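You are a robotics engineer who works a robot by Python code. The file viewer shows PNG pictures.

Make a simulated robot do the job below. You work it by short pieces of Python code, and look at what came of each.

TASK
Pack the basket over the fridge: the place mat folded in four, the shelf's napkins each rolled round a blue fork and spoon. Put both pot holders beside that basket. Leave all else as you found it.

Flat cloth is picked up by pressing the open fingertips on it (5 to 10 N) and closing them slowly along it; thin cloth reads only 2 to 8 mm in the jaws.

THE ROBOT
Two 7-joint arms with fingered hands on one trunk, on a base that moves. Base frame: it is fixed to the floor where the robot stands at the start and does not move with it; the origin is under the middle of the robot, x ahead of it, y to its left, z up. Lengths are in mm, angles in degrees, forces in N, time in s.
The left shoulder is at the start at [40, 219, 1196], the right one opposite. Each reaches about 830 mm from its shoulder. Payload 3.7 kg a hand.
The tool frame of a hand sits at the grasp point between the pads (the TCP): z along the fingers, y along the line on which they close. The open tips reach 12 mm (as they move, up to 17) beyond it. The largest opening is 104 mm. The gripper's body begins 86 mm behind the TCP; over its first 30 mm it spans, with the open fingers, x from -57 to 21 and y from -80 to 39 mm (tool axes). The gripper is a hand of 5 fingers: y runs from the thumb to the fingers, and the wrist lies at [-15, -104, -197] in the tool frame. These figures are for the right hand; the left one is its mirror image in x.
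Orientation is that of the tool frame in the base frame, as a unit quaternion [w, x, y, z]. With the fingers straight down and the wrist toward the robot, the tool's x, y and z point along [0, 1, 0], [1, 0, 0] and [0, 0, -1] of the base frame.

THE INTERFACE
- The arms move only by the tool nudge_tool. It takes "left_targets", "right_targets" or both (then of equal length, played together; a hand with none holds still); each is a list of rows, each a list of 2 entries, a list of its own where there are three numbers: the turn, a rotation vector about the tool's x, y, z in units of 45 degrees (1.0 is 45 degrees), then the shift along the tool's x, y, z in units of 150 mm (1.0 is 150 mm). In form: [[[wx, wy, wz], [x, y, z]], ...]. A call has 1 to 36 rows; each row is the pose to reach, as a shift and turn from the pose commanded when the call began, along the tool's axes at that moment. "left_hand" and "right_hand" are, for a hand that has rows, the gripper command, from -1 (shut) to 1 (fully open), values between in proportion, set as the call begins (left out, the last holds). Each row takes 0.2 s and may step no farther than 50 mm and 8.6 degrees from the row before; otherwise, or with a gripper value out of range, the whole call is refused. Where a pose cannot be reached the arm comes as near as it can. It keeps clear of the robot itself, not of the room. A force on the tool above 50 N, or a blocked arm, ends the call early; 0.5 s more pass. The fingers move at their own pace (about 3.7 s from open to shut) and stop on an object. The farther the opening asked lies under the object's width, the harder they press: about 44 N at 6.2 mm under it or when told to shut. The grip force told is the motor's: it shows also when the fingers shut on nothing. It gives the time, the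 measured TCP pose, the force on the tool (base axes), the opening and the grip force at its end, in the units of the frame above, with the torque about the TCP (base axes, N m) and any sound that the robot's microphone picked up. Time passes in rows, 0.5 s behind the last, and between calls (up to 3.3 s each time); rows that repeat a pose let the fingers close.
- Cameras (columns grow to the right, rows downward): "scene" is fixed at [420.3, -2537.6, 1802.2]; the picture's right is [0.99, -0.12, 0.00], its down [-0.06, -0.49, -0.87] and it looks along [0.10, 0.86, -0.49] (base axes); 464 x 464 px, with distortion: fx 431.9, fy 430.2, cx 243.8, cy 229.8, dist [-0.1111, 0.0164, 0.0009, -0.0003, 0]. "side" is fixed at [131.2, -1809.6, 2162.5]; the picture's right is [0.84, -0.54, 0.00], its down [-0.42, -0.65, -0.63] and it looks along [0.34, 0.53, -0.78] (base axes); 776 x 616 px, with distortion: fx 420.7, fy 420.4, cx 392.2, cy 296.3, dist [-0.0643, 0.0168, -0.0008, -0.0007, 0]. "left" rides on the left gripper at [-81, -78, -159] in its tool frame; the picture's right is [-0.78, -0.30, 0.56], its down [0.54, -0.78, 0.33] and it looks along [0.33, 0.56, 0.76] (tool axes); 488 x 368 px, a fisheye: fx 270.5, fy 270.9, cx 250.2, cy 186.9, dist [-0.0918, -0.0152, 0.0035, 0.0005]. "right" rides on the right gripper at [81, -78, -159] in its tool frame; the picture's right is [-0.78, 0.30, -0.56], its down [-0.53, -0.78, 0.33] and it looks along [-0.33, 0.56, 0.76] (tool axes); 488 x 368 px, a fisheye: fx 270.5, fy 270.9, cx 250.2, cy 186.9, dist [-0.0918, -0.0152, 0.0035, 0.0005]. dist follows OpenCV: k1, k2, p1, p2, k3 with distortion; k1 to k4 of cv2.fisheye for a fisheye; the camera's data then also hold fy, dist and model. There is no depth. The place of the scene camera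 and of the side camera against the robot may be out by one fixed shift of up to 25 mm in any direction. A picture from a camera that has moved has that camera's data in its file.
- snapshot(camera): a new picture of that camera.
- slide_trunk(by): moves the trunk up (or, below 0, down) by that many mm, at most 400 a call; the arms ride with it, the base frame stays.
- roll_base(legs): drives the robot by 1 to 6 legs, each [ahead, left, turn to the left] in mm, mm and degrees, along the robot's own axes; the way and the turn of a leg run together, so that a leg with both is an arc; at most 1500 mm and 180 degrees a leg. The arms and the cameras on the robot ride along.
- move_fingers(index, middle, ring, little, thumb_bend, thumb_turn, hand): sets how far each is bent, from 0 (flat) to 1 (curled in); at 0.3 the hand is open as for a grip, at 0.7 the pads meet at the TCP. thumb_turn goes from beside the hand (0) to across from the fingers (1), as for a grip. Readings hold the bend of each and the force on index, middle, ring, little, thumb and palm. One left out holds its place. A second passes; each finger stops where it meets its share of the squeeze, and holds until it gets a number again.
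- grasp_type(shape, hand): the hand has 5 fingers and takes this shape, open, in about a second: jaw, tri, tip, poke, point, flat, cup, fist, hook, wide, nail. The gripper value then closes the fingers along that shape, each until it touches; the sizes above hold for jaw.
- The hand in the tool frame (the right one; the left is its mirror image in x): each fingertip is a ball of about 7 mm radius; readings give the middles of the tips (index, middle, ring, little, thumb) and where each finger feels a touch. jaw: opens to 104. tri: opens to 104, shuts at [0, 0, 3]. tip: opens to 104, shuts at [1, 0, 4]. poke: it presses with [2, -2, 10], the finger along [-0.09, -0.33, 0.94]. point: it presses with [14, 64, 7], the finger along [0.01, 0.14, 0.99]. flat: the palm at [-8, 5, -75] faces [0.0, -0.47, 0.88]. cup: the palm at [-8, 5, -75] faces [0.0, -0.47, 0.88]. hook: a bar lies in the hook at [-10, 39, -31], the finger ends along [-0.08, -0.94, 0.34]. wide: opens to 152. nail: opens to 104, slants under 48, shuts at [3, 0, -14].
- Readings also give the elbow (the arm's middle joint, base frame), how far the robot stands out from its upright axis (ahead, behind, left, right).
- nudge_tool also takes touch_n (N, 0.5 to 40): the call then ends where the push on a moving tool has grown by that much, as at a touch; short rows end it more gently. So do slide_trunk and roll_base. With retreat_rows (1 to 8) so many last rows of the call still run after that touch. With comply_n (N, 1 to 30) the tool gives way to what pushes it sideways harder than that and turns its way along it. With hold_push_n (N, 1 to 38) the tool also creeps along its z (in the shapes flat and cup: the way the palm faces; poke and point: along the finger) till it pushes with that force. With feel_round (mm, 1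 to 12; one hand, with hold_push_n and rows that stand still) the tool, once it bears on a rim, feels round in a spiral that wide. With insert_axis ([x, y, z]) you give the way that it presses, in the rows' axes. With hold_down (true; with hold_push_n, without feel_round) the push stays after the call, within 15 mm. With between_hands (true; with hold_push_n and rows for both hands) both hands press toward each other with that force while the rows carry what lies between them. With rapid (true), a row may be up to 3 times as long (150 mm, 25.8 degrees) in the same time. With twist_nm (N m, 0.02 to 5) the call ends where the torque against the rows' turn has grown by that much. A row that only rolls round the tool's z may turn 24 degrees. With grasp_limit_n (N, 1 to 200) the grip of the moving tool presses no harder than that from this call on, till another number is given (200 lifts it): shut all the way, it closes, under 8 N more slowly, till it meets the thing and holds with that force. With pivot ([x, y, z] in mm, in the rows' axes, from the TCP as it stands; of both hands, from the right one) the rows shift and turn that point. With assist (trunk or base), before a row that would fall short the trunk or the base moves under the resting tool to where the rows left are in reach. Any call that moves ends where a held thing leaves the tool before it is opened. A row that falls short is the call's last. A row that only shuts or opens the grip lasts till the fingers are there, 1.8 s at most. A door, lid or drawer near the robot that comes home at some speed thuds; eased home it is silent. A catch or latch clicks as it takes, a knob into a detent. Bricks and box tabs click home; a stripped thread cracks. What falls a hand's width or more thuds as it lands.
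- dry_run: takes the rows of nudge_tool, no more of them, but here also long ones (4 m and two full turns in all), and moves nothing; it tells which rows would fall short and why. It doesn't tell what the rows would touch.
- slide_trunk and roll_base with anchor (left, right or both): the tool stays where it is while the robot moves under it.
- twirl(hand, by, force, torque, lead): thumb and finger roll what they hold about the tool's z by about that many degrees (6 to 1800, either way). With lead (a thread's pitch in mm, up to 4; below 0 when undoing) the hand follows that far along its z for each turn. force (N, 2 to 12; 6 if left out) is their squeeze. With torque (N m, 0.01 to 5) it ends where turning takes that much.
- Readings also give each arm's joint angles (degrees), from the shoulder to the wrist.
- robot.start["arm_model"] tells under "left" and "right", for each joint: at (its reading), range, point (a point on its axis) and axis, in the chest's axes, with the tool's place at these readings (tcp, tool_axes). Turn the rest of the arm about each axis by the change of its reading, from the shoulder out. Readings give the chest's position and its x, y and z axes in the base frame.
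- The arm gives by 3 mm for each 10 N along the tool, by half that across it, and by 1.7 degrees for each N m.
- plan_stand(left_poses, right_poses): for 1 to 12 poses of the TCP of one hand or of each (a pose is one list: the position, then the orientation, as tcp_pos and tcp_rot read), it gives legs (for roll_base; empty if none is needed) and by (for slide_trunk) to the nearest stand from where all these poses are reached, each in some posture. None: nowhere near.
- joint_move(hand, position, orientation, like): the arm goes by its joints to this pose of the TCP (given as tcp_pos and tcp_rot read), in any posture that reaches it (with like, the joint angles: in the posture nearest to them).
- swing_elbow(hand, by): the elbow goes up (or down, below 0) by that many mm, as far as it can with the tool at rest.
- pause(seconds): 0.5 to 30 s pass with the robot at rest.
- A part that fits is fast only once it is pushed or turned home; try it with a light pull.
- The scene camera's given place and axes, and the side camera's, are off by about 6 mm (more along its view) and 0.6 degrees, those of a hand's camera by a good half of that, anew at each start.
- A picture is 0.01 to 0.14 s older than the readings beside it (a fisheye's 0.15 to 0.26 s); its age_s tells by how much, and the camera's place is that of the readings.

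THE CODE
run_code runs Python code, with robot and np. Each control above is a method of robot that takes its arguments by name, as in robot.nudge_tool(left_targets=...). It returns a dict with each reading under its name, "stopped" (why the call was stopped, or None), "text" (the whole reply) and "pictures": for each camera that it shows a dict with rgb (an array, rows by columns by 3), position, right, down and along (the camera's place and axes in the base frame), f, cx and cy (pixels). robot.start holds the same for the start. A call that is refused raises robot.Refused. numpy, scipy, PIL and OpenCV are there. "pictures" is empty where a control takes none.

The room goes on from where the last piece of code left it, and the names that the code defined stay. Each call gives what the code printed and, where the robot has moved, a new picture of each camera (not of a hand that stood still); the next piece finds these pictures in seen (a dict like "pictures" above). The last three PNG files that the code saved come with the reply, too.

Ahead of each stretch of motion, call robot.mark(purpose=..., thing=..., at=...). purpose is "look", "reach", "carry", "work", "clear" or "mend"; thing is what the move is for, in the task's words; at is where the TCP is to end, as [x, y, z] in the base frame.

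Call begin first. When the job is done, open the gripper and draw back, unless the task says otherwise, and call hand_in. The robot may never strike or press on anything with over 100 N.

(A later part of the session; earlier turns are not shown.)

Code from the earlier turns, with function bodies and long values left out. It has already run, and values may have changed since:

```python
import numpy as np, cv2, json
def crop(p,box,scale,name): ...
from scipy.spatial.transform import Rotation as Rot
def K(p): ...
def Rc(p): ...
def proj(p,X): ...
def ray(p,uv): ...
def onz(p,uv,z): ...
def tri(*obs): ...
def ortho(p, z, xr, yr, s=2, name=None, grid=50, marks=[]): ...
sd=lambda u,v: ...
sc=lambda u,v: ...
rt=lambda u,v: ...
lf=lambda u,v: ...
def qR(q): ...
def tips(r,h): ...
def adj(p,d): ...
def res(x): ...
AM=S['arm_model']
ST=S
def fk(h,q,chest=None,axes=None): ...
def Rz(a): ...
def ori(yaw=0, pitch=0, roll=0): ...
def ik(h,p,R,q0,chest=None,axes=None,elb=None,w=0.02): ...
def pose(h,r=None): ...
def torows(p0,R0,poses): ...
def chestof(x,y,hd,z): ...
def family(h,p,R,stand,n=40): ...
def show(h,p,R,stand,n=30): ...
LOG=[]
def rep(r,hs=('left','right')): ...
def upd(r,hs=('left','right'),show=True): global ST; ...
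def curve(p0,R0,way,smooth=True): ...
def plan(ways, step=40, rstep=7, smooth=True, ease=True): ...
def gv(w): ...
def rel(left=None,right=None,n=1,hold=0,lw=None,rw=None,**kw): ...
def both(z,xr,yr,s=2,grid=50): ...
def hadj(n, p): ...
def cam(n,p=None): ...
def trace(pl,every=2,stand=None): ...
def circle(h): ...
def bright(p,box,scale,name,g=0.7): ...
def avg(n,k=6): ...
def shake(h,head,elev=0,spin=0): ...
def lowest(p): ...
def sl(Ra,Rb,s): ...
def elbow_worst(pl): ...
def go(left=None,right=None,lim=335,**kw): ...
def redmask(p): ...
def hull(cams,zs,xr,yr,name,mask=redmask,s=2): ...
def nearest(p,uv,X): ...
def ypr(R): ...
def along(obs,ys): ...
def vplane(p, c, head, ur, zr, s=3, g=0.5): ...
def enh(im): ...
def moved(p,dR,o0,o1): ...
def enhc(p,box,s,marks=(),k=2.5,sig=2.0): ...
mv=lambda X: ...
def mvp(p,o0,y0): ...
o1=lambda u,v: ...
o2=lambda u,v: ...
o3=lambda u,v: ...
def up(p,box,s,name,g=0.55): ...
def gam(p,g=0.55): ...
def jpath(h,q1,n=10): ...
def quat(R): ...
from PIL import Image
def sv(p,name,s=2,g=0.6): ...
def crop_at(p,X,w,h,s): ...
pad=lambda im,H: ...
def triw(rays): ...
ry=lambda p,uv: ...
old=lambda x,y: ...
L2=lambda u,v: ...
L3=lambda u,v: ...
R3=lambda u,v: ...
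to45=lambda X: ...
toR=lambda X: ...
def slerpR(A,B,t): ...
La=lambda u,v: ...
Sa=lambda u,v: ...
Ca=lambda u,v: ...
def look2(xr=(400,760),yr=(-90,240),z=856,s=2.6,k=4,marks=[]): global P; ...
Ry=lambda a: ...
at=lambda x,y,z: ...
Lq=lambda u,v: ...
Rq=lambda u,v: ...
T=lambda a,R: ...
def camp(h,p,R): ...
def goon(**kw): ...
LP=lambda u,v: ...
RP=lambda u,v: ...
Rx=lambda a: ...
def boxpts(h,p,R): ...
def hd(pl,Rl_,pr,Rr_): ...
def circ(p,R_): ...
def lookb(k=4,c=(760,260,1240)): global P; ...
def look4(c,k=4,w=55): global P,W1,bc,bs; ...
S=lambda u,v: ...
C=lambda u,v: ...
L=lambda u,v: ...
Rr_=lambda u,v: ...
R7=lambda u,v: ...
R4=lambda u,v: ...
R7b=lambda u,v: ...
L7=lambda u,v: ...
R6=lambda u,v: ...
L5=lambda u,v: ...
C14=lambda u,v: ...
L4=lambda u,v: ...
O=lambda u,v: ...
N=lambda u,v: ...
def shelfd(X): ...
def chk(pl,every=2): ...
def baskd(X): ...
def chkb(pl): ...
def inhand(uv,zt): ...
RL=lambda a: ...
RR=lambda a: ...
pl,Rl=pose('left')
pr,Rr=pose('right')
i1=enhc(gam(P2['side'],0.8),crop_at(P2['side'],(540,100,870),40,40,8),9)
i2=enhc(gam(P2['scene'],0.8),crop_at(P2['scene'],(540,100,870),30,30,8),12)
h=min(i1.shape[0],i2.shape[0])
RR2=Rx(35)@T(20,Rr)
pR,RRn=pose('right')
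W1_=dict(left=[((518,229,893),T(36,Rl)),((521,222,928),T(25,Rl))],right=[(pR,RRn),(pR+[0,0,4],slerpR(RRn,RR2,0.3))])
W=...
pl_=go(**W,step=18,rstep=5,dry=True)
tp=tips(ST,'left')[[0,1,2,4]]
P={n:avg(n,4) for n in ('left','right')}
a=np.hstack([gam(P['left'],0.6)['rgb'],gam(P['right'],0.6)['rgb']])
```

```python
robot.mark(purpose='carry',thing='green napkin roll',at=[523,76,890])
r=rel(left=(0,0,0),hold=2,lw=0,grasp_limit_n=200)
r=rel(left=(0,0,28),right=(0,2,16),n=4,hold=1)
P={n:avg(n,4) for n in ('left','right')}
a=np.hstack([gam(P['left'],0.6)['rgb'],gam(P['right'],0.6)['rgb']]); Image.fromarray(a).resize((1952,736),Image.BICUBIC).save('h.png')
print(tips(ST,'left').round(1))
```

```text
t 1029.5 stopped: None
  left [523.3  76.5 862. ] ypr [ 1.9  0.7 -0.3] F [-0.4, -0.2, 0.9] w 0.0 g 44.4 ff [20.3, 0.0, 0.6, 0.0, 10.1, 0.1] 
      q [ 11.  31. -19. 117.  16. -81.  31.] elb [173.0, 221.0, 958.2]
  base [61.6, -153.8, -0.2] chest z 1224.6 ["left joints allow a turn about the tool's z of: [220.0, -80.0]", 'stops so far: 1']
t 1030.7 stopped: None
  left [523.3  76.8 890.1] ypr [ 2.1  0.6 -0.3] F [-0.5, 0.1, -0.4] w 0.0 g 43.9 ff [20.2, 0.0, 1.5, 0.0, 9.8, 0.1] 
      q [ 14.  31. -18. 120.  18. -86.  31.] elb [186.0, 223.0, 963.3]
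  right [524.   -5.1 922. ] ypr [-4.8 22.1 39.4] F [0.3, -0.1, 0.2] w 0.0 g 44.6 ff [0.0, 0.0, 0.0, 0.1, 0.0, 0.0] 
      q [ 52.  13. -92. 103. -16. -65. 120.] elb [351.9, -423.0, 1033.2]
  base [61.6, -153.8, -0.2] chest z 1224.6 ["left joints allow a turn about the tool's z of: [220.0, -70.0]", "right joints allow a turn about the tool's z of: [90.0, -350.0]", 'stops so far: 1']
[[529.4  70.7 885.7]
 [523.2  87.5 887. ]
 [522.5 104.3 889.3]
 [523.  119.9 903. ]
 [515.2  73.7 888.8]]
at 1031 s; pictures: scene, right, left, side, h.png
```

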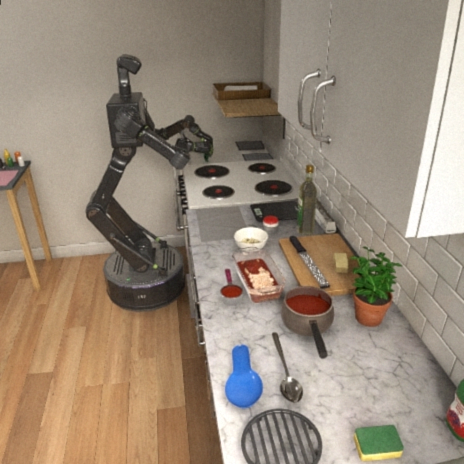

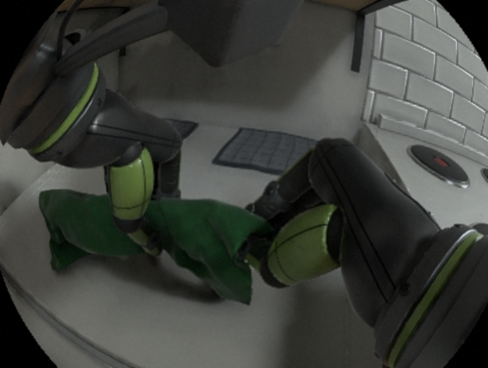

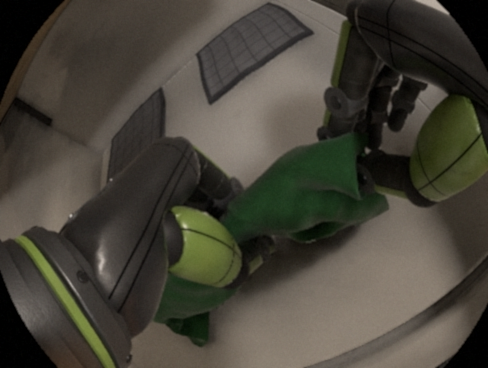

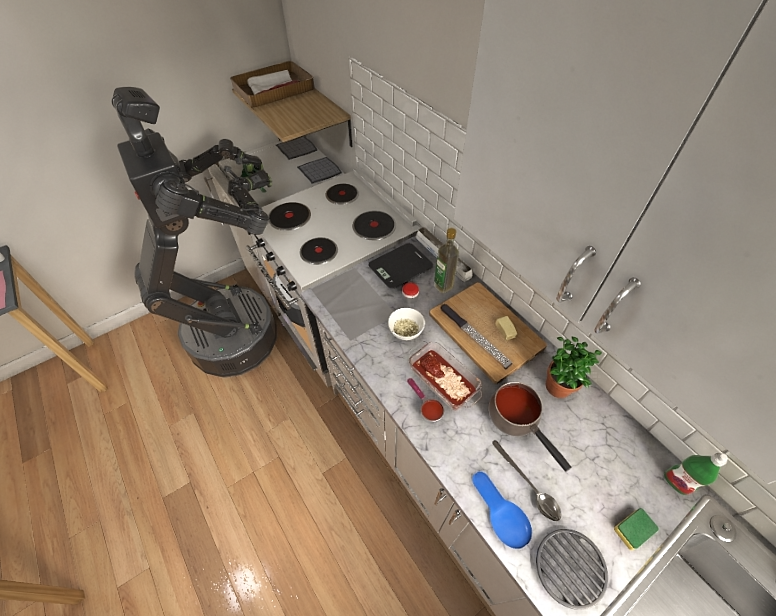

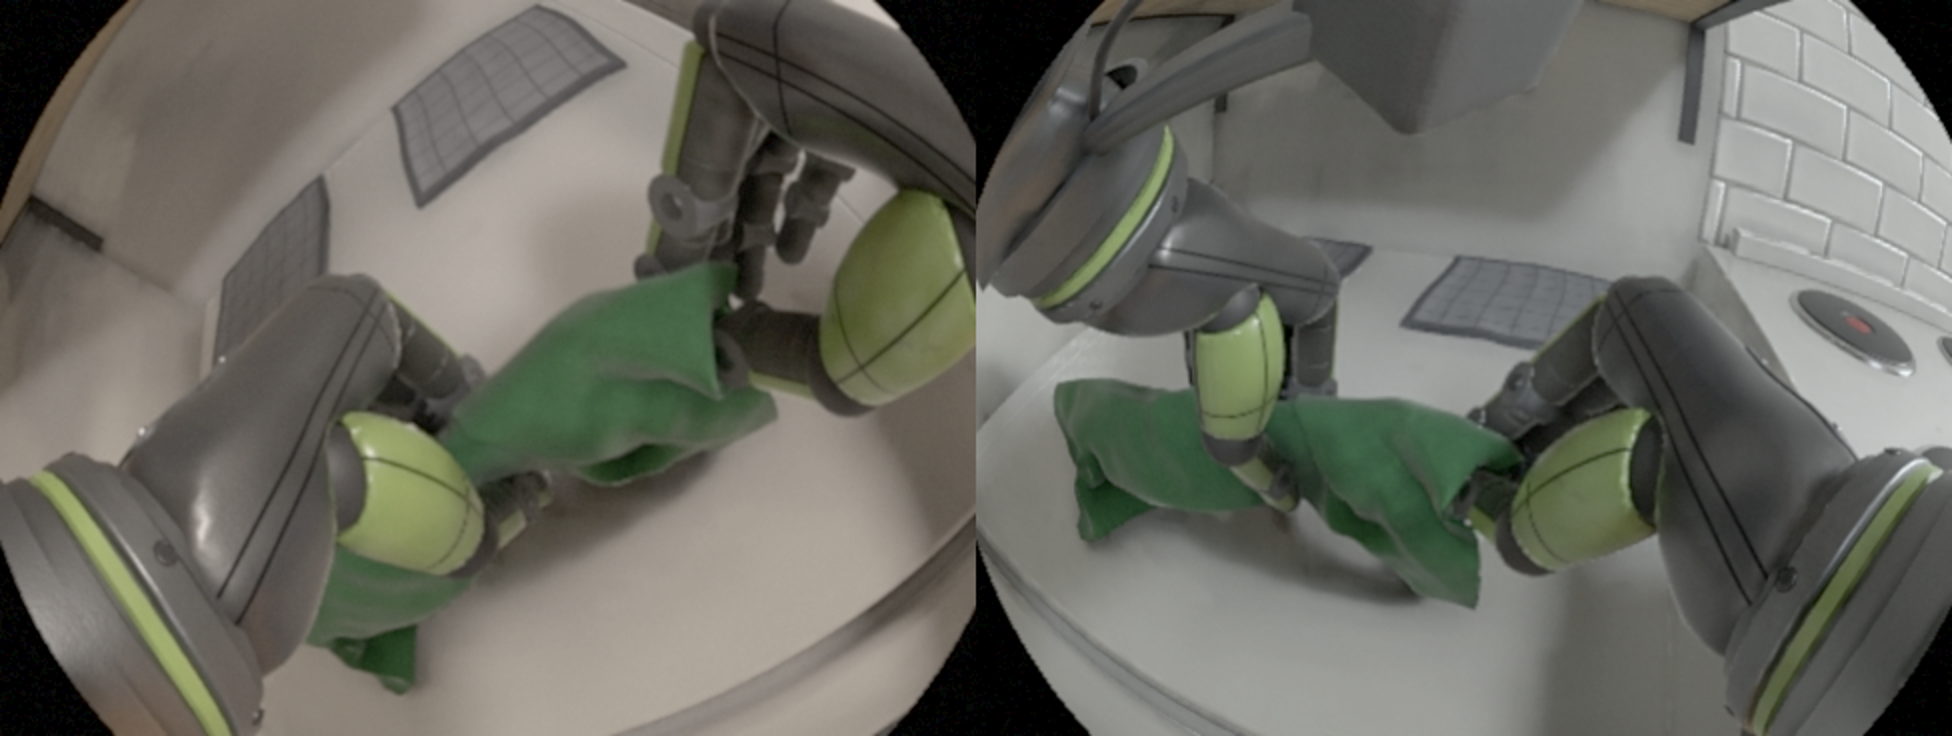

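```python
robot.mark(purpose='clear',thing='green napkin roll',at=[490,-130,1000])
r=rel(right=(0,0,0),hold=3,rw=26)
r=go(right=[((521,-32,930),RR2),((510,-80,962),Rx(24)@T(22,Rr)),((495,-130,1000),Rx(12)@T(24,Rr))],step=22,rstep=5,hold=1)
P={n:avg(n,4) for n in ('left','right','side','scene')}
a=np.hstack([gam(P['left'],0.6)['rgb'],gam(P['right'],0.6)['rgb']]); Image.fromarray(a).resize((1952,736),Image.BICUBIC).save('h.png')
a=ortho(gam(P['left'],0.7),905,(430,620),(-70,270),2.4,grid=50); b=ortho(gam(P['right'],0.7),905,(430,620),(-70,270),2.4,grid=50); Image.fromarray(np.hstack([enh(a),enh(b)])).save('o.png')
print(ST['left_force'] if 'left_force' in ST else [k for k in ST if 'force' in k])
```

```text
t 1032.5 stopped: None
  right [523.8  -4.9 921.7] ypr [-4.8 22.1 39.4] F [0.3, 0.3, 0.0] w 25.9 g 0.1 ff [0.0, 0.1, 0.0, 0.0, 0.2, 0.0] 
      q [ 52.  13. -92. 103. -16. -65. 120.] elb [351.9, -423.0, 1033.2]
  base [61.6, -153.8, -0.2] chest z 1224.6 ["right joints allow a turn about the tool's z of: [90.0, -350.0]", 'stops so far: 1']
t 1035.0 stopped: None
  right [ 495.3 -129.7  999.5] ypr [ 3.8 26.5 14.6] F [-0.1, 0.1, 0.3] w 25.9 g 0.0 ff [0.1, 0.0, 0.0, 0.0, 0.0, 0.0] 
      q [ 66.  26. -92. 130.   1. -89.  99.] elb [373.0, -495.1, 1107.0]
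  base [61.6, -153.8, -0.2] chest z 1224.6 ["right joints allow a turn about the tool's z of: [30.0, -220.0]", 'stops so far: 1']
['left_contact_force', 'left_grasp_force', 'left_finger forces', 'right_contact_force', 'right_grasp_force', 'right_finger forces']
at 1035 s; pictures: scene, right, side, h.png, o.png
```

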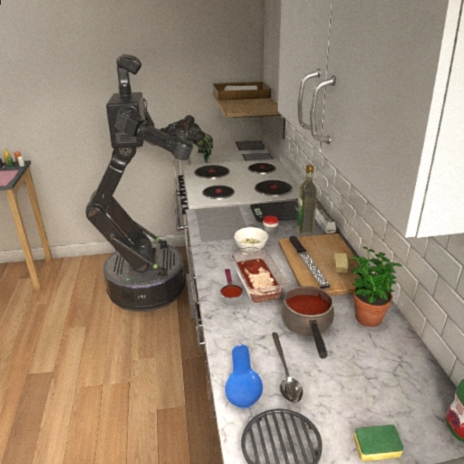

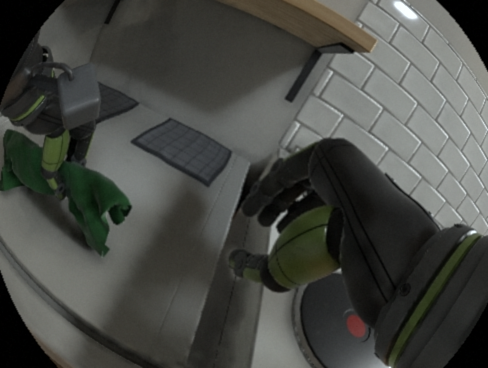

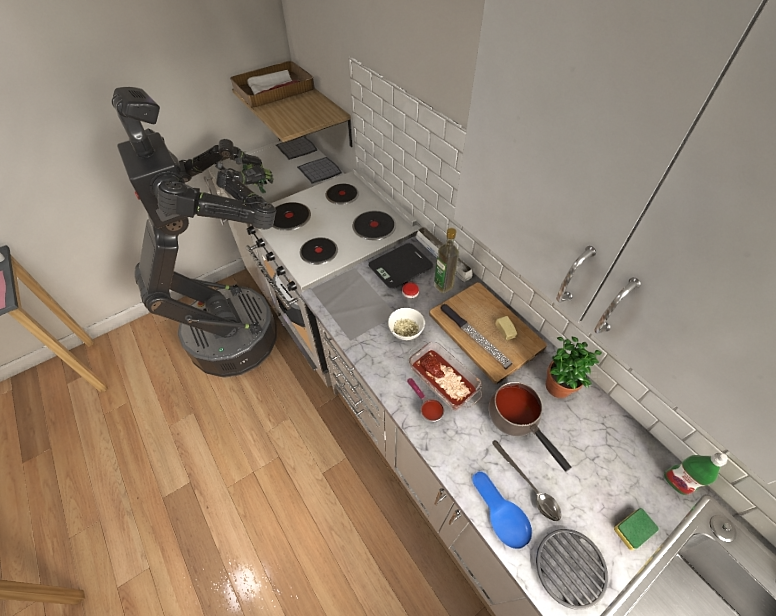

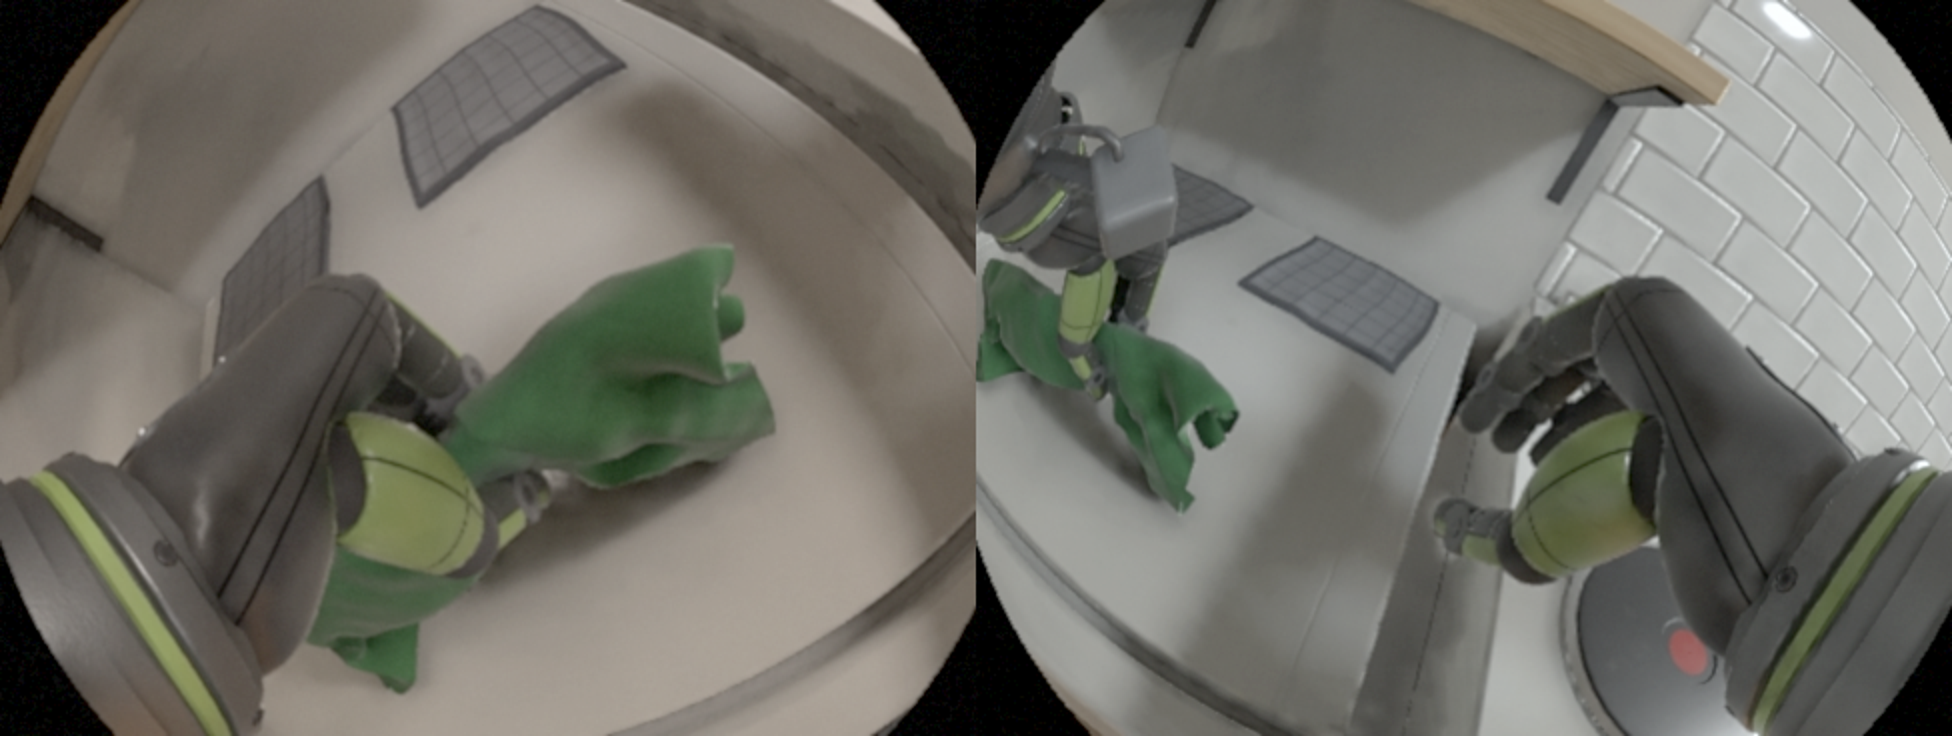

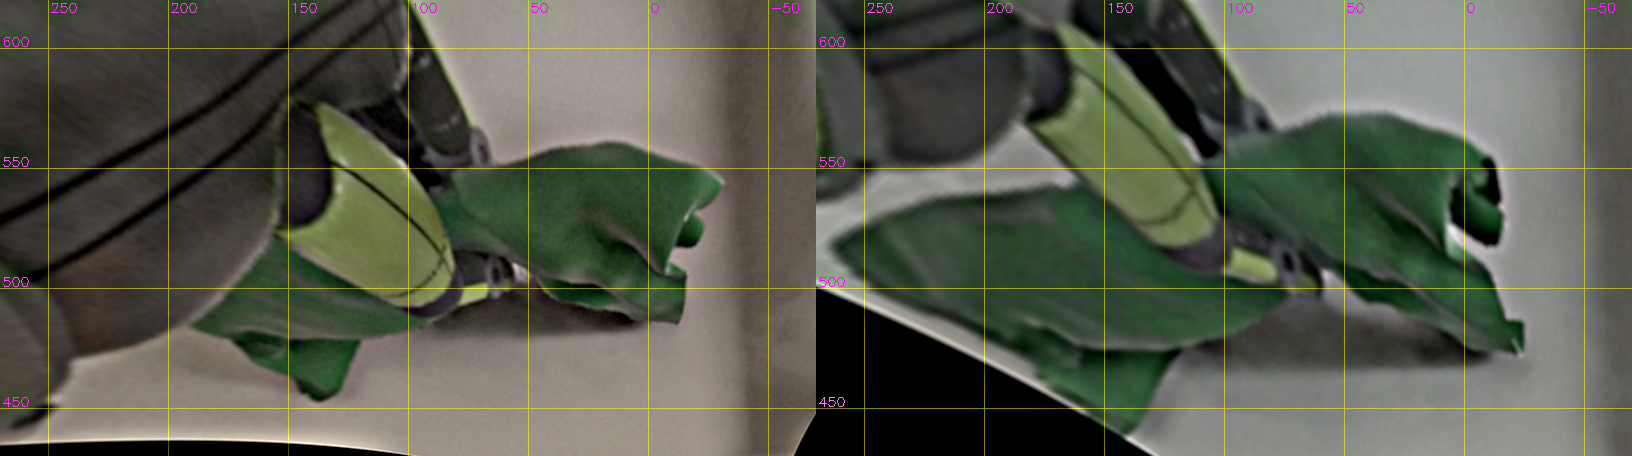

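```python
L_=lambda u,v:(P['left'],(u/2-.25,v/2-.25)); R__=lambda u,v:(P['right'],((u-976)/2-.25,v/2-.25))
p0,R0=pose('left')
for nm,a,b in (('end top',(731,248),(1236,412)),('inner',(738,318),(1218,438)),('tail corner',(773,432),(1183,510))):
    X=tri([L_(*a),R__(*b)]) if True else None
    print(nm,X)
i1=enhc(gam(P['side'],0.8),crop_at(P['side'],(520,100,890),40,40,8),9); i2=enhc(gam(P['scene'],0.8),crop_at(P['scene'],(520,100,890),30,30,8),12); h=min(i1.shape[0],i2.shape[0]); Image.fromarray(np.hstack([i1[:h],i2[:h]])).save('s.png')
Image.fromarray(enhc(gam(P['right'],0.7),(0,90,170,280),6,k=1.8)).save('r.png')
from scipy.spatial.transform import Rotation as Rot_
def q4(R): q=Rot_.from_matrix(R).as_quat(); return [float(q[3]),float(q[0]),float(q[1]),float(q[2])]
for x in (770,790):
    print(robot.plan_stand(left_poses=[[[x,318,1228],q4(ori(82,0,-4))],[[x,370,1280],q4(ori(82,15,-8))]]) if False else robot.plan_stand(left_poses=[[x,318,1228]+q4(ori(82,0,-4)),[x,370,1280]+q4(ori(82,15,-8))])['text'][:400])
print([ (k,ST[k]) for k in ST if 'stand' in k or 'chest' in k or 'trunk' in k])
```

```text
Traceback (most recent call last):
  File "code395", line 4, in <module>
    X=tri([L_(*a),R__(*b)]) if True else None
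      ~~~^^^^^^^^^^^^^^^^^^
  File "code2", line 40, in tri
    r=ray(p,uv)[0]; M=np.eye(3)-np.outer(r,r); A+=M; b+=M@p['position']; L.append((M,p['position']))
      ~~~^^^^^^
  File "code2", line 22, in ray
    uv=np.array(uv,float).reshape(-1,1,2); d=np.array(p['dist'],float)
       ~~~~~~~~^^^^^^^^^^
ValueError: setting an array element with a sequence. The requested array has an inhomogeneous shape after 1 dimensions. The detected shape was (2,) + inhomogeneous part.
at 1035 s; pictures: none, as the robot has not moved
```

```python
for nm,a,b in (('end top',(731,248),(1236,412)),('inner',(738,318),(1218,438)),('tail corner',(773,432),(1183,510))):
    X=tri(L_(*a),R__(*b)); print(nm,X)
i1=enhc(gam(P['side'],0.8),crop_at(P['side'],(520,100,890),40,40,8),9); i2=enhc(gam(P['scene'],0.8),crop_at(P['scene'],(520,100,890),30,30,8),12); h=min(i1.shape[0],i2.shape[0]); Image.fromarray(np.hstack([i1[:h],i2[:h]])).save('s.png')
Image.fromarray(enhc(gam(P['right'],0.7),(0,90,170,280),6,k=1.8)).save('r.png')
def q4(R): q=Rot.from_matrix(R).as_quat(); return [float(q[3]),float(q[0]),float(q[1]),float(q[2])]
for x in (770,790):
    o=robot.plan_stand(left_poses=[[x,318,1228]+q4(ori(82,0,-4)),[x,370,1280]+q4(ori(82,15,-8))]); print(o['text'][:400])
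print([ (k,ST[k]) for k in ST if 'stand' in k or 'chest' in k or 'trunk' in k or 'out' in k])
```

```text
end top (array([519.4, -24.8, 940.1]), [0.1, 0.1])
inner (array([514.1, -18.7, 920.5]), [1.2, 1.2])
tail corner (array([493.7, -12.9, 874.8]), [0.0, 0.0])
legs: [[0.0, 225.0, 0.0], [0.0, 0.0, -60.0]]
by: 0.0
legs: [[0.0, 225.0, 0.0], [0.0, 0.0, -60.0]]
by: 0.0
[("right joints allow a turn about the tool's z of", [30.0, -220.0]), ('trunk travel left (down, up)', [-462.0, 9.0]), ('stands out', [500.0, 300.0, 450.0, 400.0]), ('chest position', [66.1, -154.3, 1224.6]), ('chest axes', [[1.0, 0.0021, -0.002], [-0.0021, 1.0, -0.0007], [0.002, 0.0007, 1.0]])]
at 1035 s; pictures: scene, side, s.png, r.png
```

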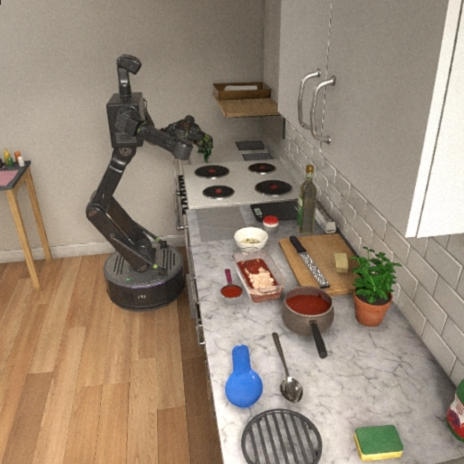

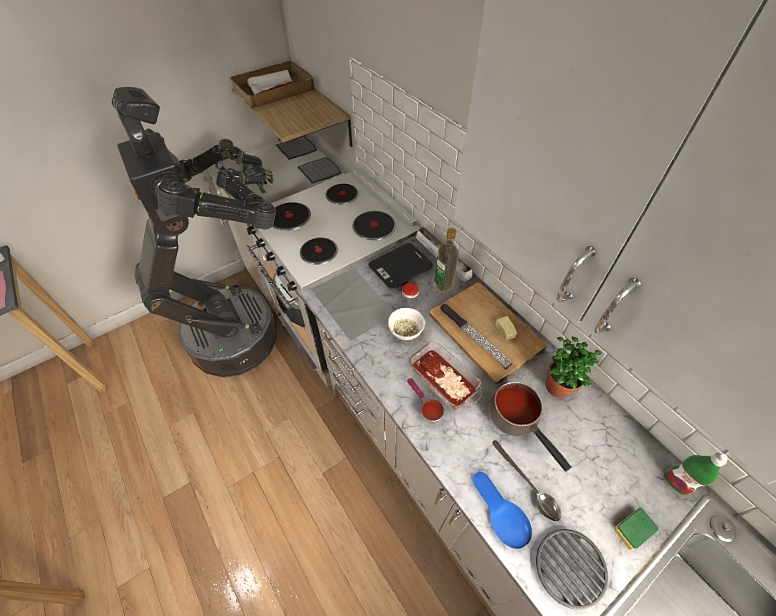

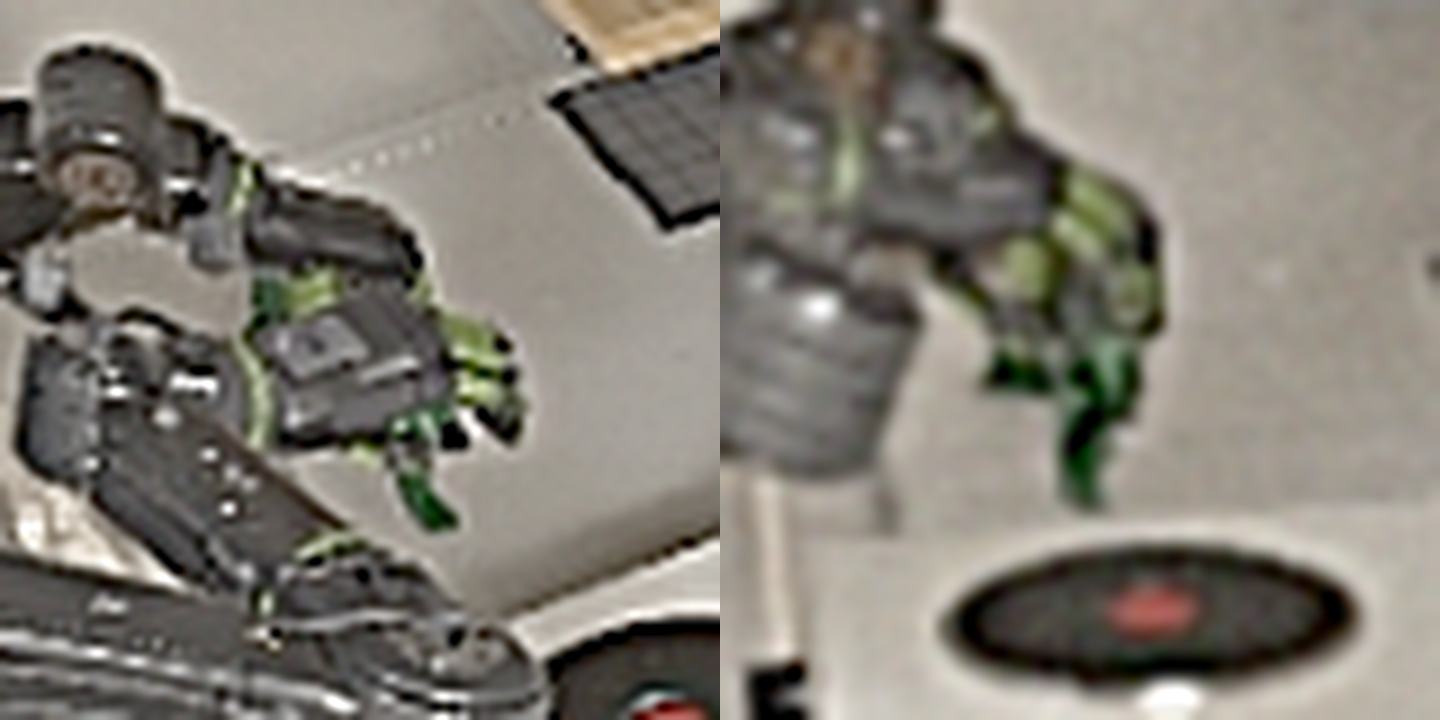

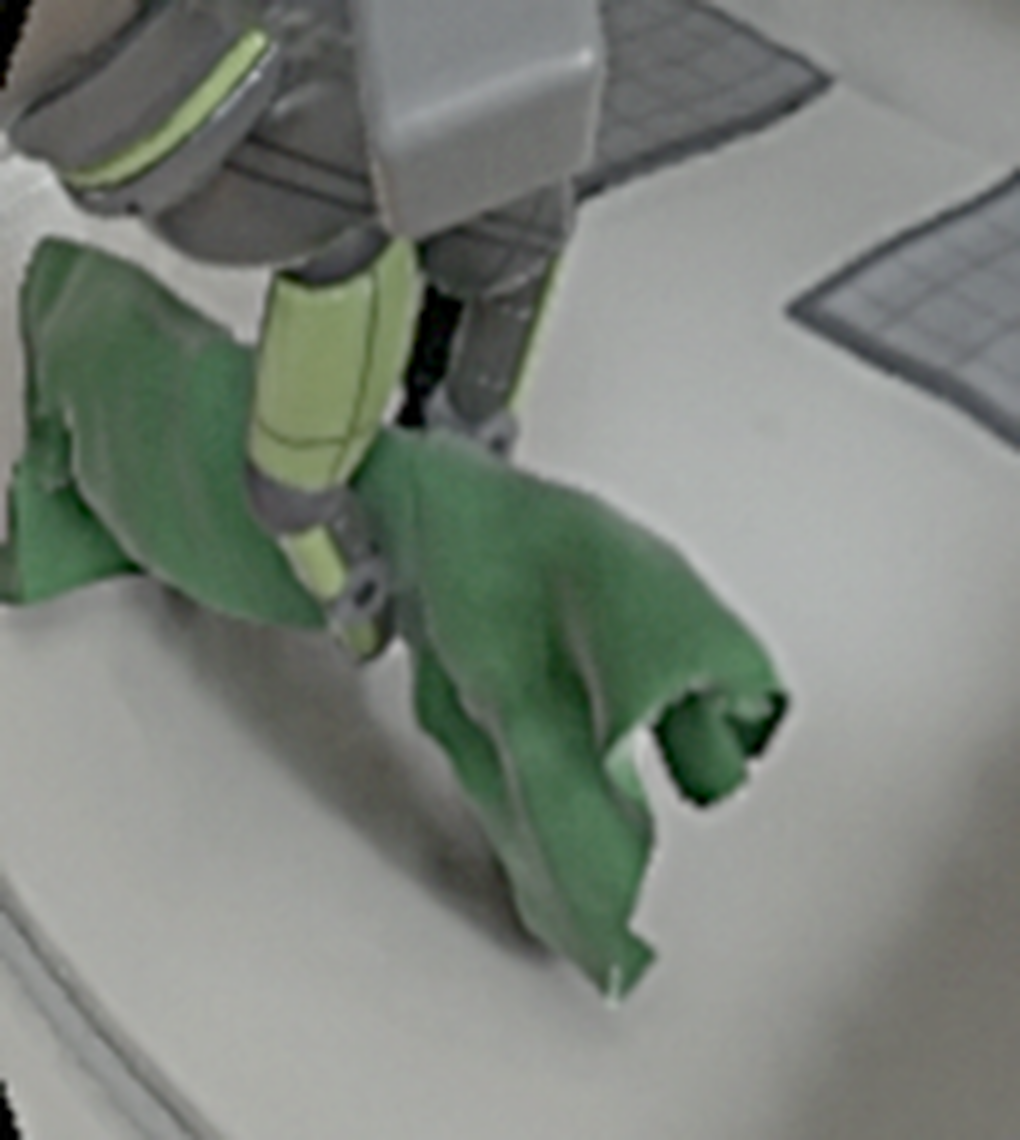

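```python
o=np.array(P['right']['position']); d=ray(P['right'],((995-976)/2,270/2))[0]
for y in (215,225,235): print((o+d*(y-o[1])/d[1]).round())
o=np.array(P['left']['position']); 
print(tri((P['left'],(405/2,690/2)),(P['right'],(1,187))))
```

```text
[502. 215. 921.]
[506. 225. 915.]
[511. 235. 909.]
(array([454.1, 167.9, 878.5]), [5.0, 5.0])
at 1035 s; pictures: none, as the robot has not moved
```

```python
def simturn(turn,pre,post,verbose=True):
    q=np.array(ST['left_joint angles']); pl=plan({'left':pre},30,6)['left']
    for p,R_ in pl: q,e,pts=ik('left',p,R_,q)
    c0=np.array(ST['chest position']); A0=np.array(ST['chest axes']); b=np.array([61.6,-153.8,0])
    ys=[]
    for a in np.linspace(0,turn,8):
        ch=b+Rz(a)@(c0-b); ax=(Rz(a)@A0.T).T
        q,e,pts=ik('left',p,R_,q,ch,ax); ys.append(int(pts[3][1]))
    print('turn',turn,'elbow y',ys,'q',q.round(),'S',pts[1].round())
    pp,RR_=p,R_
    for p2,R2 in post:
        for s in np.linspace(0.25,1,4): q,e,pts=ik('left',pp+(np.array(p2)-pp)*s,slerpR(RR_,R2,s),q,ch,ax)
        pp,RR_=np.array(p2,float),R2
        arm=np.linspace(pts[3],pts[5],10)
        print('  ',p2,q.round(),round(e,1),'E',pts[3].round(),'d',int(np.linalg.norm(pts[5]-pts[1])),'clear',int(baskd(boxpts('left',pp,RR_)).min()),int(min(baskd(arm).min(),shelfd(arm).min())-48))
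pre=[((528,62,932),ori(2,6,0)),((520,35,1030),ori(-3,13,0)),((520,25,1160),ori(-3,18,0)),((528,35,1280),ori(0,20,0)),((560,65,1318),ori(12,20,-1)),((630,135,1338),ori(36,20,-2))]
post=[((710,255,1335),ori(68,20,-3)),((765,365,1305),ori(86,20,-3)),((772,385,1262),ori(88,20,-2)),((772,355,1240),ori(88,12,-2)),((772,318,1226),ori(88,0,-2))]
for t in (-30,-38): simturn(t,pre,post)
print(np.array(AM['left']['range']).tolist())
```

```text
turn -30 elbow y [243, 253, 261, 266, 270, 271, 272, 268] q [ 168.   79. -122.  109.   55. -113.   64.] S [ 207.   15. 1225.]
   (710, 255, 1335) [ 163.   67. -139.   77.   46. -111.   76.] 0.0 E [ 397.  236. 1352.] d 502 clear 95 138
   (765, 365, 1305) [ 137.   55. -138.   29.   52.  -92.   73.] 0.0 E [ 457.  162. 1355.] d 600 clear 65 96
   (772, 385, 1262) [ 129.   56. -136.   23.   55.  -88.   74.] 0.0 E [ 470.  156. 1333.] d 605 clear 23 64
   (772, 355, 1240) [ 129.   57. -134.   26.   59.  -92.   75.] 0.0 E [ 468.  161. 1332.] d 603 clear 7 64
   (772, 318, 1226) [ 126.   54. -128.   19.   67.  -95.   72.] 0.0 E [ 475.  147. 1333.] d 608 clear 0 67
turn -38 elbow y [243, 255, 264, 269, 271, 271, 263, 265] q [  42.  117.   -3.  113.   67. -107.   71.] S [ 229.   -7. 1225.]
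   (710, 255, 1335) [  17.  119.   -2.   81.   57. -104.   80.] 0.0 E [ 379.  227. 1379.] d 488 clear 95 154
   (765, 365, 1305) [-18. 120.   7.  38.  62. -90.  76.] 0.0 E [ 451.  167. 1372.] d 589 clear 65 108
   (772, 385, 1262) [-24. 117.   8.  34.  63. -87.  78.] 0.0 E [ 464.  167. 1350.] d 594 clear 23 76
   (772, 355, 1240) [-24. 116.  11.  37.  68. -90.  79.] 0.0 E [ 462.  170. 1349.] d 591 clear 7 75
   (772, 318, 1226) [-27. 117.  17.  33.  77. -94.  76.] 0.0 E [ 467.  164. 1348.] d 596 clear 0 78
[[-66.0, 170.0], [-23.0, 147.0], [-147.0, 147.0], [2.0, 144.0], [-164.0, 164.0], [-115.0, 115.0], [-172.0, 172.0]]
at 1035 s; pictures: none, as the robot has not moved
```

```python
bk=[k for k in ST if 'base' in k]; print(bk)
last=None
for r_ in LOG:
    if bk[0] in r_:
        v=np.round(r_[bk[0]]).tolist()
        if last is None or np.abs(np.array(v)-last).max()>3: print(v,np.round(r_['left_tcp_pos']),r_['stopped']); last=np.array(v)
def simmove(dy,turn,pre,post):
    q=np.array(ST['left_joint angles']); pl=plan({'left':pre},30,6)['left']
    for p,R_ in pl: q,e,pts=ik('left',p,R_,q)
    print('pre end',q.round(),round(e,1),int(np.linalg.norm(pts[5]-pts[1])))
    c0=np.array(ST['chest position']); A0=np.array(ST['chest axes']); b=np.array([61.6,-153.8,0]); ys=[]
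    for s,a in [(s,0) for s in np.linspace(0,dy,4)]+[(dy,a) for a in np.linspace(0,turn,5)]:
        ch=b+[0,s,0]+Rz(a)@(c0-b); ax=(Rz(a)@A0.T).T
        q,e,pts=ik('left',p,R_,q,ch,ax); ys.append(int(pts[3][1]))
    print(dy,turn,'elbow y',ys,'q',q.round(),'S',pts[1].round())
    pp,RR_=p,R_
    for p2,R2 in post:
        for s in np.linspace(0.25,1,4): q,e,pts=ik('left',pp+(np.array(p2)-pp)*s,slerpR(RR_,R2,s),q,ch,ax)
        pp,RR_=np.array(p2,float),R2
        print('  ',p2,q.round(),round(e,1),'E',pts[3].round(),'d',int(np.linalg.norm(pts[5]-pts[1])))
pre2=pre+[((700,235,1340),ori(66,20,-5))]
simmove(85,-25,pre2,post[1:]); simmove(0,-38,pre2,post[1:]); simmove(50,-30,pre2,post[1:])
```

```text
[]
Traceback (most recent call last):
  File "code399", line 4, in <module>
    if bk[0] in r_:
       ~~^^^
IndexError: list index out of range
at 1035 s; pictures: none, as the robot has not moved
```

```python
print([k for k in ST if not k.startswith(('left','right'))])
last=None
for r_ in LOG:
    if 'chest position' in r_:
        v=np.r_[np.round(r_['chest position'][:2]),round(np.degrees(np.arctan2(r_['chest axes'][0][1],r_['chest axes'][0][0])))]
        if last is None or np.abs(v-last).max()>6: print(v,np.round(r_['left_tcp_pos']),str(r_['stopped'])[:60]); last=v
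def simmove(dy,turn,pre,post):
    q=np.array(ST['left_joint angles']); pl=plan({'left':pre},30,6)['left']
    for p,R_ in pl: q,e,pts=ik('left',p,R_,q)
    print('pre end',q.round(),round(e,1),int(np.linalg.norm(pts[5]-pts[1])))
    c0=np.array(ST['chest position']); A0=np.array(ST['chest axes']); b=np.array([61.6,-153.8,0]); ys=[]
    for s,a in [(s,0) for s in np.linspace(0,dy,4)]+[(dy,a) for a in np.linspace(0,turn,5)]:
        ch=b+[0,s,0]+Rz(a)@(c0-b); ax=(Rz(a)@A0.T).T
        q,e,pts=ik('left',p,R_,q,ch,ax); ys.append(int(pts[3][1]))
    print(dy,turn,'elbow y',ys,'q',q.round(),'S',pts[1].round())
    pp,RR_=p,R_
    for p2,R2 in post:
        for s in np.linspace(0.25,1,4): q,e,pts=ik('left',pp+(np.array(p2)-pp)*s,slerpR(RR_,R2,s),q,ch,ax)
        pp,RR_=np.array(p2,float),R2
        print('  ',p2,q.round(),round(e,1),'E',pts[3].round(),'d',int(np.linalg.norm(pts[5]-pts[1])))
pre2=pre+[((700,235,1340),ori(66,20,-5))]
simmove(85,-25,pre2,post[1:]); simmove(0,-38,pre2,post[1:]); simmove(50,-30,pre2,post[1:])
```

```text
['stopped', 'text', 'time_s', 'trunk travel left (down, up)', 'robot x, y, heading', 'stands out', 'chest position', 'chest axes', 'stops so far', 'pictures']
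[4. 1. 0.] [670. 309. 900.] None
[  2. -82.   0.] [ 470.   57. 1117.] None
[ 70. -80.   0.] [ 588.  203. 1458.] None
[ 24. -81.   0.] [ 626.   74. 1225.] None
[ 74. -81.   0.] [ 856.  108. 1294.] None
[-26. -81.   0.] [ 657.   96. 1471.] None
[ -24. -158.    0.] [ 441.  129. 1384.] None
[  28. -153.    0.] [486. 190. 985.] None
[  70. -153.    0.] [685. 126. 898.] None
[  67. -155.  -12.] [ 734.  290. 1299.] None
[  66. -155.    0.] [ 560.    1. 1399.] None
pre end [ 110.   26.  -70.   50.   25. -107.   67.] 0.0 568
85 -25 elbow y [186, 201, 213, 224, 224, 251, 266, 275, 280] q [ 150.   52. -131.   81.   61. -113.   92.] S [ 192.  112. 1225.]
   (765, 365, 1305) [ 131.   45. -136.   36.   59. -100.   83.] 0.0 E [ 450.  226. 1370.] d 592
   (772, 385, 1262) [ 126.   46. -136.   34.   60.  -98.   85.] 0.0 E [ 459.  231. 1349.] d 594
   (772, 355, 1240) [ 126.   47. -132.   36.   65. -100.   87.] 0.0 E [ 460.  231. 1346.] d 593
   (772, 318, 1226) [ 124.   46. -126.   32.   73. -102.   86.] 0.0 E [ 464.  225. 1345.] d 597
pre end [ 110.   26.  -70.   50.   25. -107.   67.] 0.0 568
0 -38 elbow y [186, 186, 186, 186, 186, 214, 234, 240, 226] q [ 168.   83. -123.   84.   24. -113.   58.] S [ 229.   -7. 1225.]
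   (765, 365, 1305) [ 152.   69. -133.   38.   31.  -98.   69.] 0.0 E [ 465.  178. 1331.] d 589
   (772, 385, 1262) [ 145.   71. -133.   34.   34.  -94.   72.] 0.0 E [ 472.  177. 1315.] d 594
   (772, 355, 1240) [ 145.   71. -130.   37.   40.  -98.   73.] 0.0 E [ 472.  179. 1312.] d 591
   (772, 318, 1226) [ 142.   70. -126.   33.   49. -101.   73.] 0.0 E [ 476.  170. 1317.] d 596
pre end [ 110.   26.  -70.   50.   25. -107.   67.] 0.0 568
50 -30 elbow y [186, 195, 203, 211, 211, 239, 256, 264, 267] q [ 164.   60. -143.   84.   57. -113.   87.] S [ 207.   65. 1225.]
   (765, 365, 1305) [ 141.   54. -144.   40.   57.  -98.   81.] 0.0 E [ 450.  211. 1368.] d 587
   (772, 385, 1262) [ 135.   56. -144.   37.   58.  -95.   83.] 0.0 E [ 459.  214. 1348.] d 590
   (772, 355, 1240) [ 135.   56. -140.   39.   63.  -98.   84.] 0.0 E [ 460.  215. 1346.] d 588
   (772, 318, 1226) [ 133.   55. -135.   35.   72. -100.   83.] 0.0 E [ 463.  209. 1345.] d 593
at 1035 s; pictures: none, as the robot has not moved
```

```python
robot.mark(purpose='carry',thing='green napkin roll',at=[772,318,1226])
r=go(left=[((527,66,935),ori(2,6,0))],right=[((490,-250,1040),ori(15,25,0))],step=25,rstep=5)
W=[((520,35,1030),ori(-3,13,0)),((520,25,1160),ori(-3,18,0)),((528,35,1280),ori(0,20,0)),((560,65,1320),ori(12,20,-1))]
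pl_=go(left=W,step=26,rstep=5,dry=True); print(elbow_worst(pl_)); chkb(pl_)
r=go(left=W,step=26,rstep=5)
lookb(c=(600,130,1300))
```

```text
t 1037.0 stopped: None
  left [527.5  64.6 935.8] ypr [1.9 5.8 0.2] F [-0.5, -0.1, -0.4] w 0.0 g 44.1 ff [20.6, 0.1, 1.4, 0.1, 9.5, 0.0] 
      q [ 17.  30. -18. 126.  16. -90.  32.] elb [199.9, 220.0, 965.0]
  right [ 491.1 -250.5 1039.9] ypr [15.  25.1  0.2] F [-0.1, 0.1, 0.1] w 25.9 g 0.1 ff [0.1, 0.1, 0.0, 0.0, 0.0, 0.0] 
      q [ 78.  50. -90. 143.  16. -80.  84.] elb [317.1, -604.9, 1177.0]
  base [61.6, -153.8, -0.2] chest z 1224.0 ["left joints allow a turn about the tool's z of: [230.0, -70.0]", "right joints allow a turn about the tool's z of: [70.0, -60.0]", 'stops so far: 1']
17 rows: every row is in reach
260.2736335563314
[(102, 160, 218), (86, 166, 216), (75, 173, 213), (70, 179, 211), (63, 184, 207), (52, 190, 201), (51, 198, 196), (50, 203, 213), (53, 204, 231), (64, 202, 244), (72, 199, 253), (87, 196, 257), (105, 194, 260), (118, 194, 260), (119, 198, 263), (115, 199, 262), (114, 200, 261)]
t 1042.9 stopped: None
  left [ 558.4   65.8 1319.5] ypr [12.2 20.3 -1.2] F [-0.5, -0.6, -0.3] w 0.0 g 43.9 ff [20.3, 0.0, 1.7, 0.0, 8.5, 0.1] 
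      q [ 106.   46.  -59.  112.   59. -107.   62.] elb [323.9, 280.0, 1299.9]
  base [61.6, -153.8, -0.2] chest z 1224.2 ["left joints allow a turn about the tool's z of: [160.0, -130.0]", 'stops so far: 1']
at 1043 s; pictures: scene, right, left, side, s.png, l.png
```

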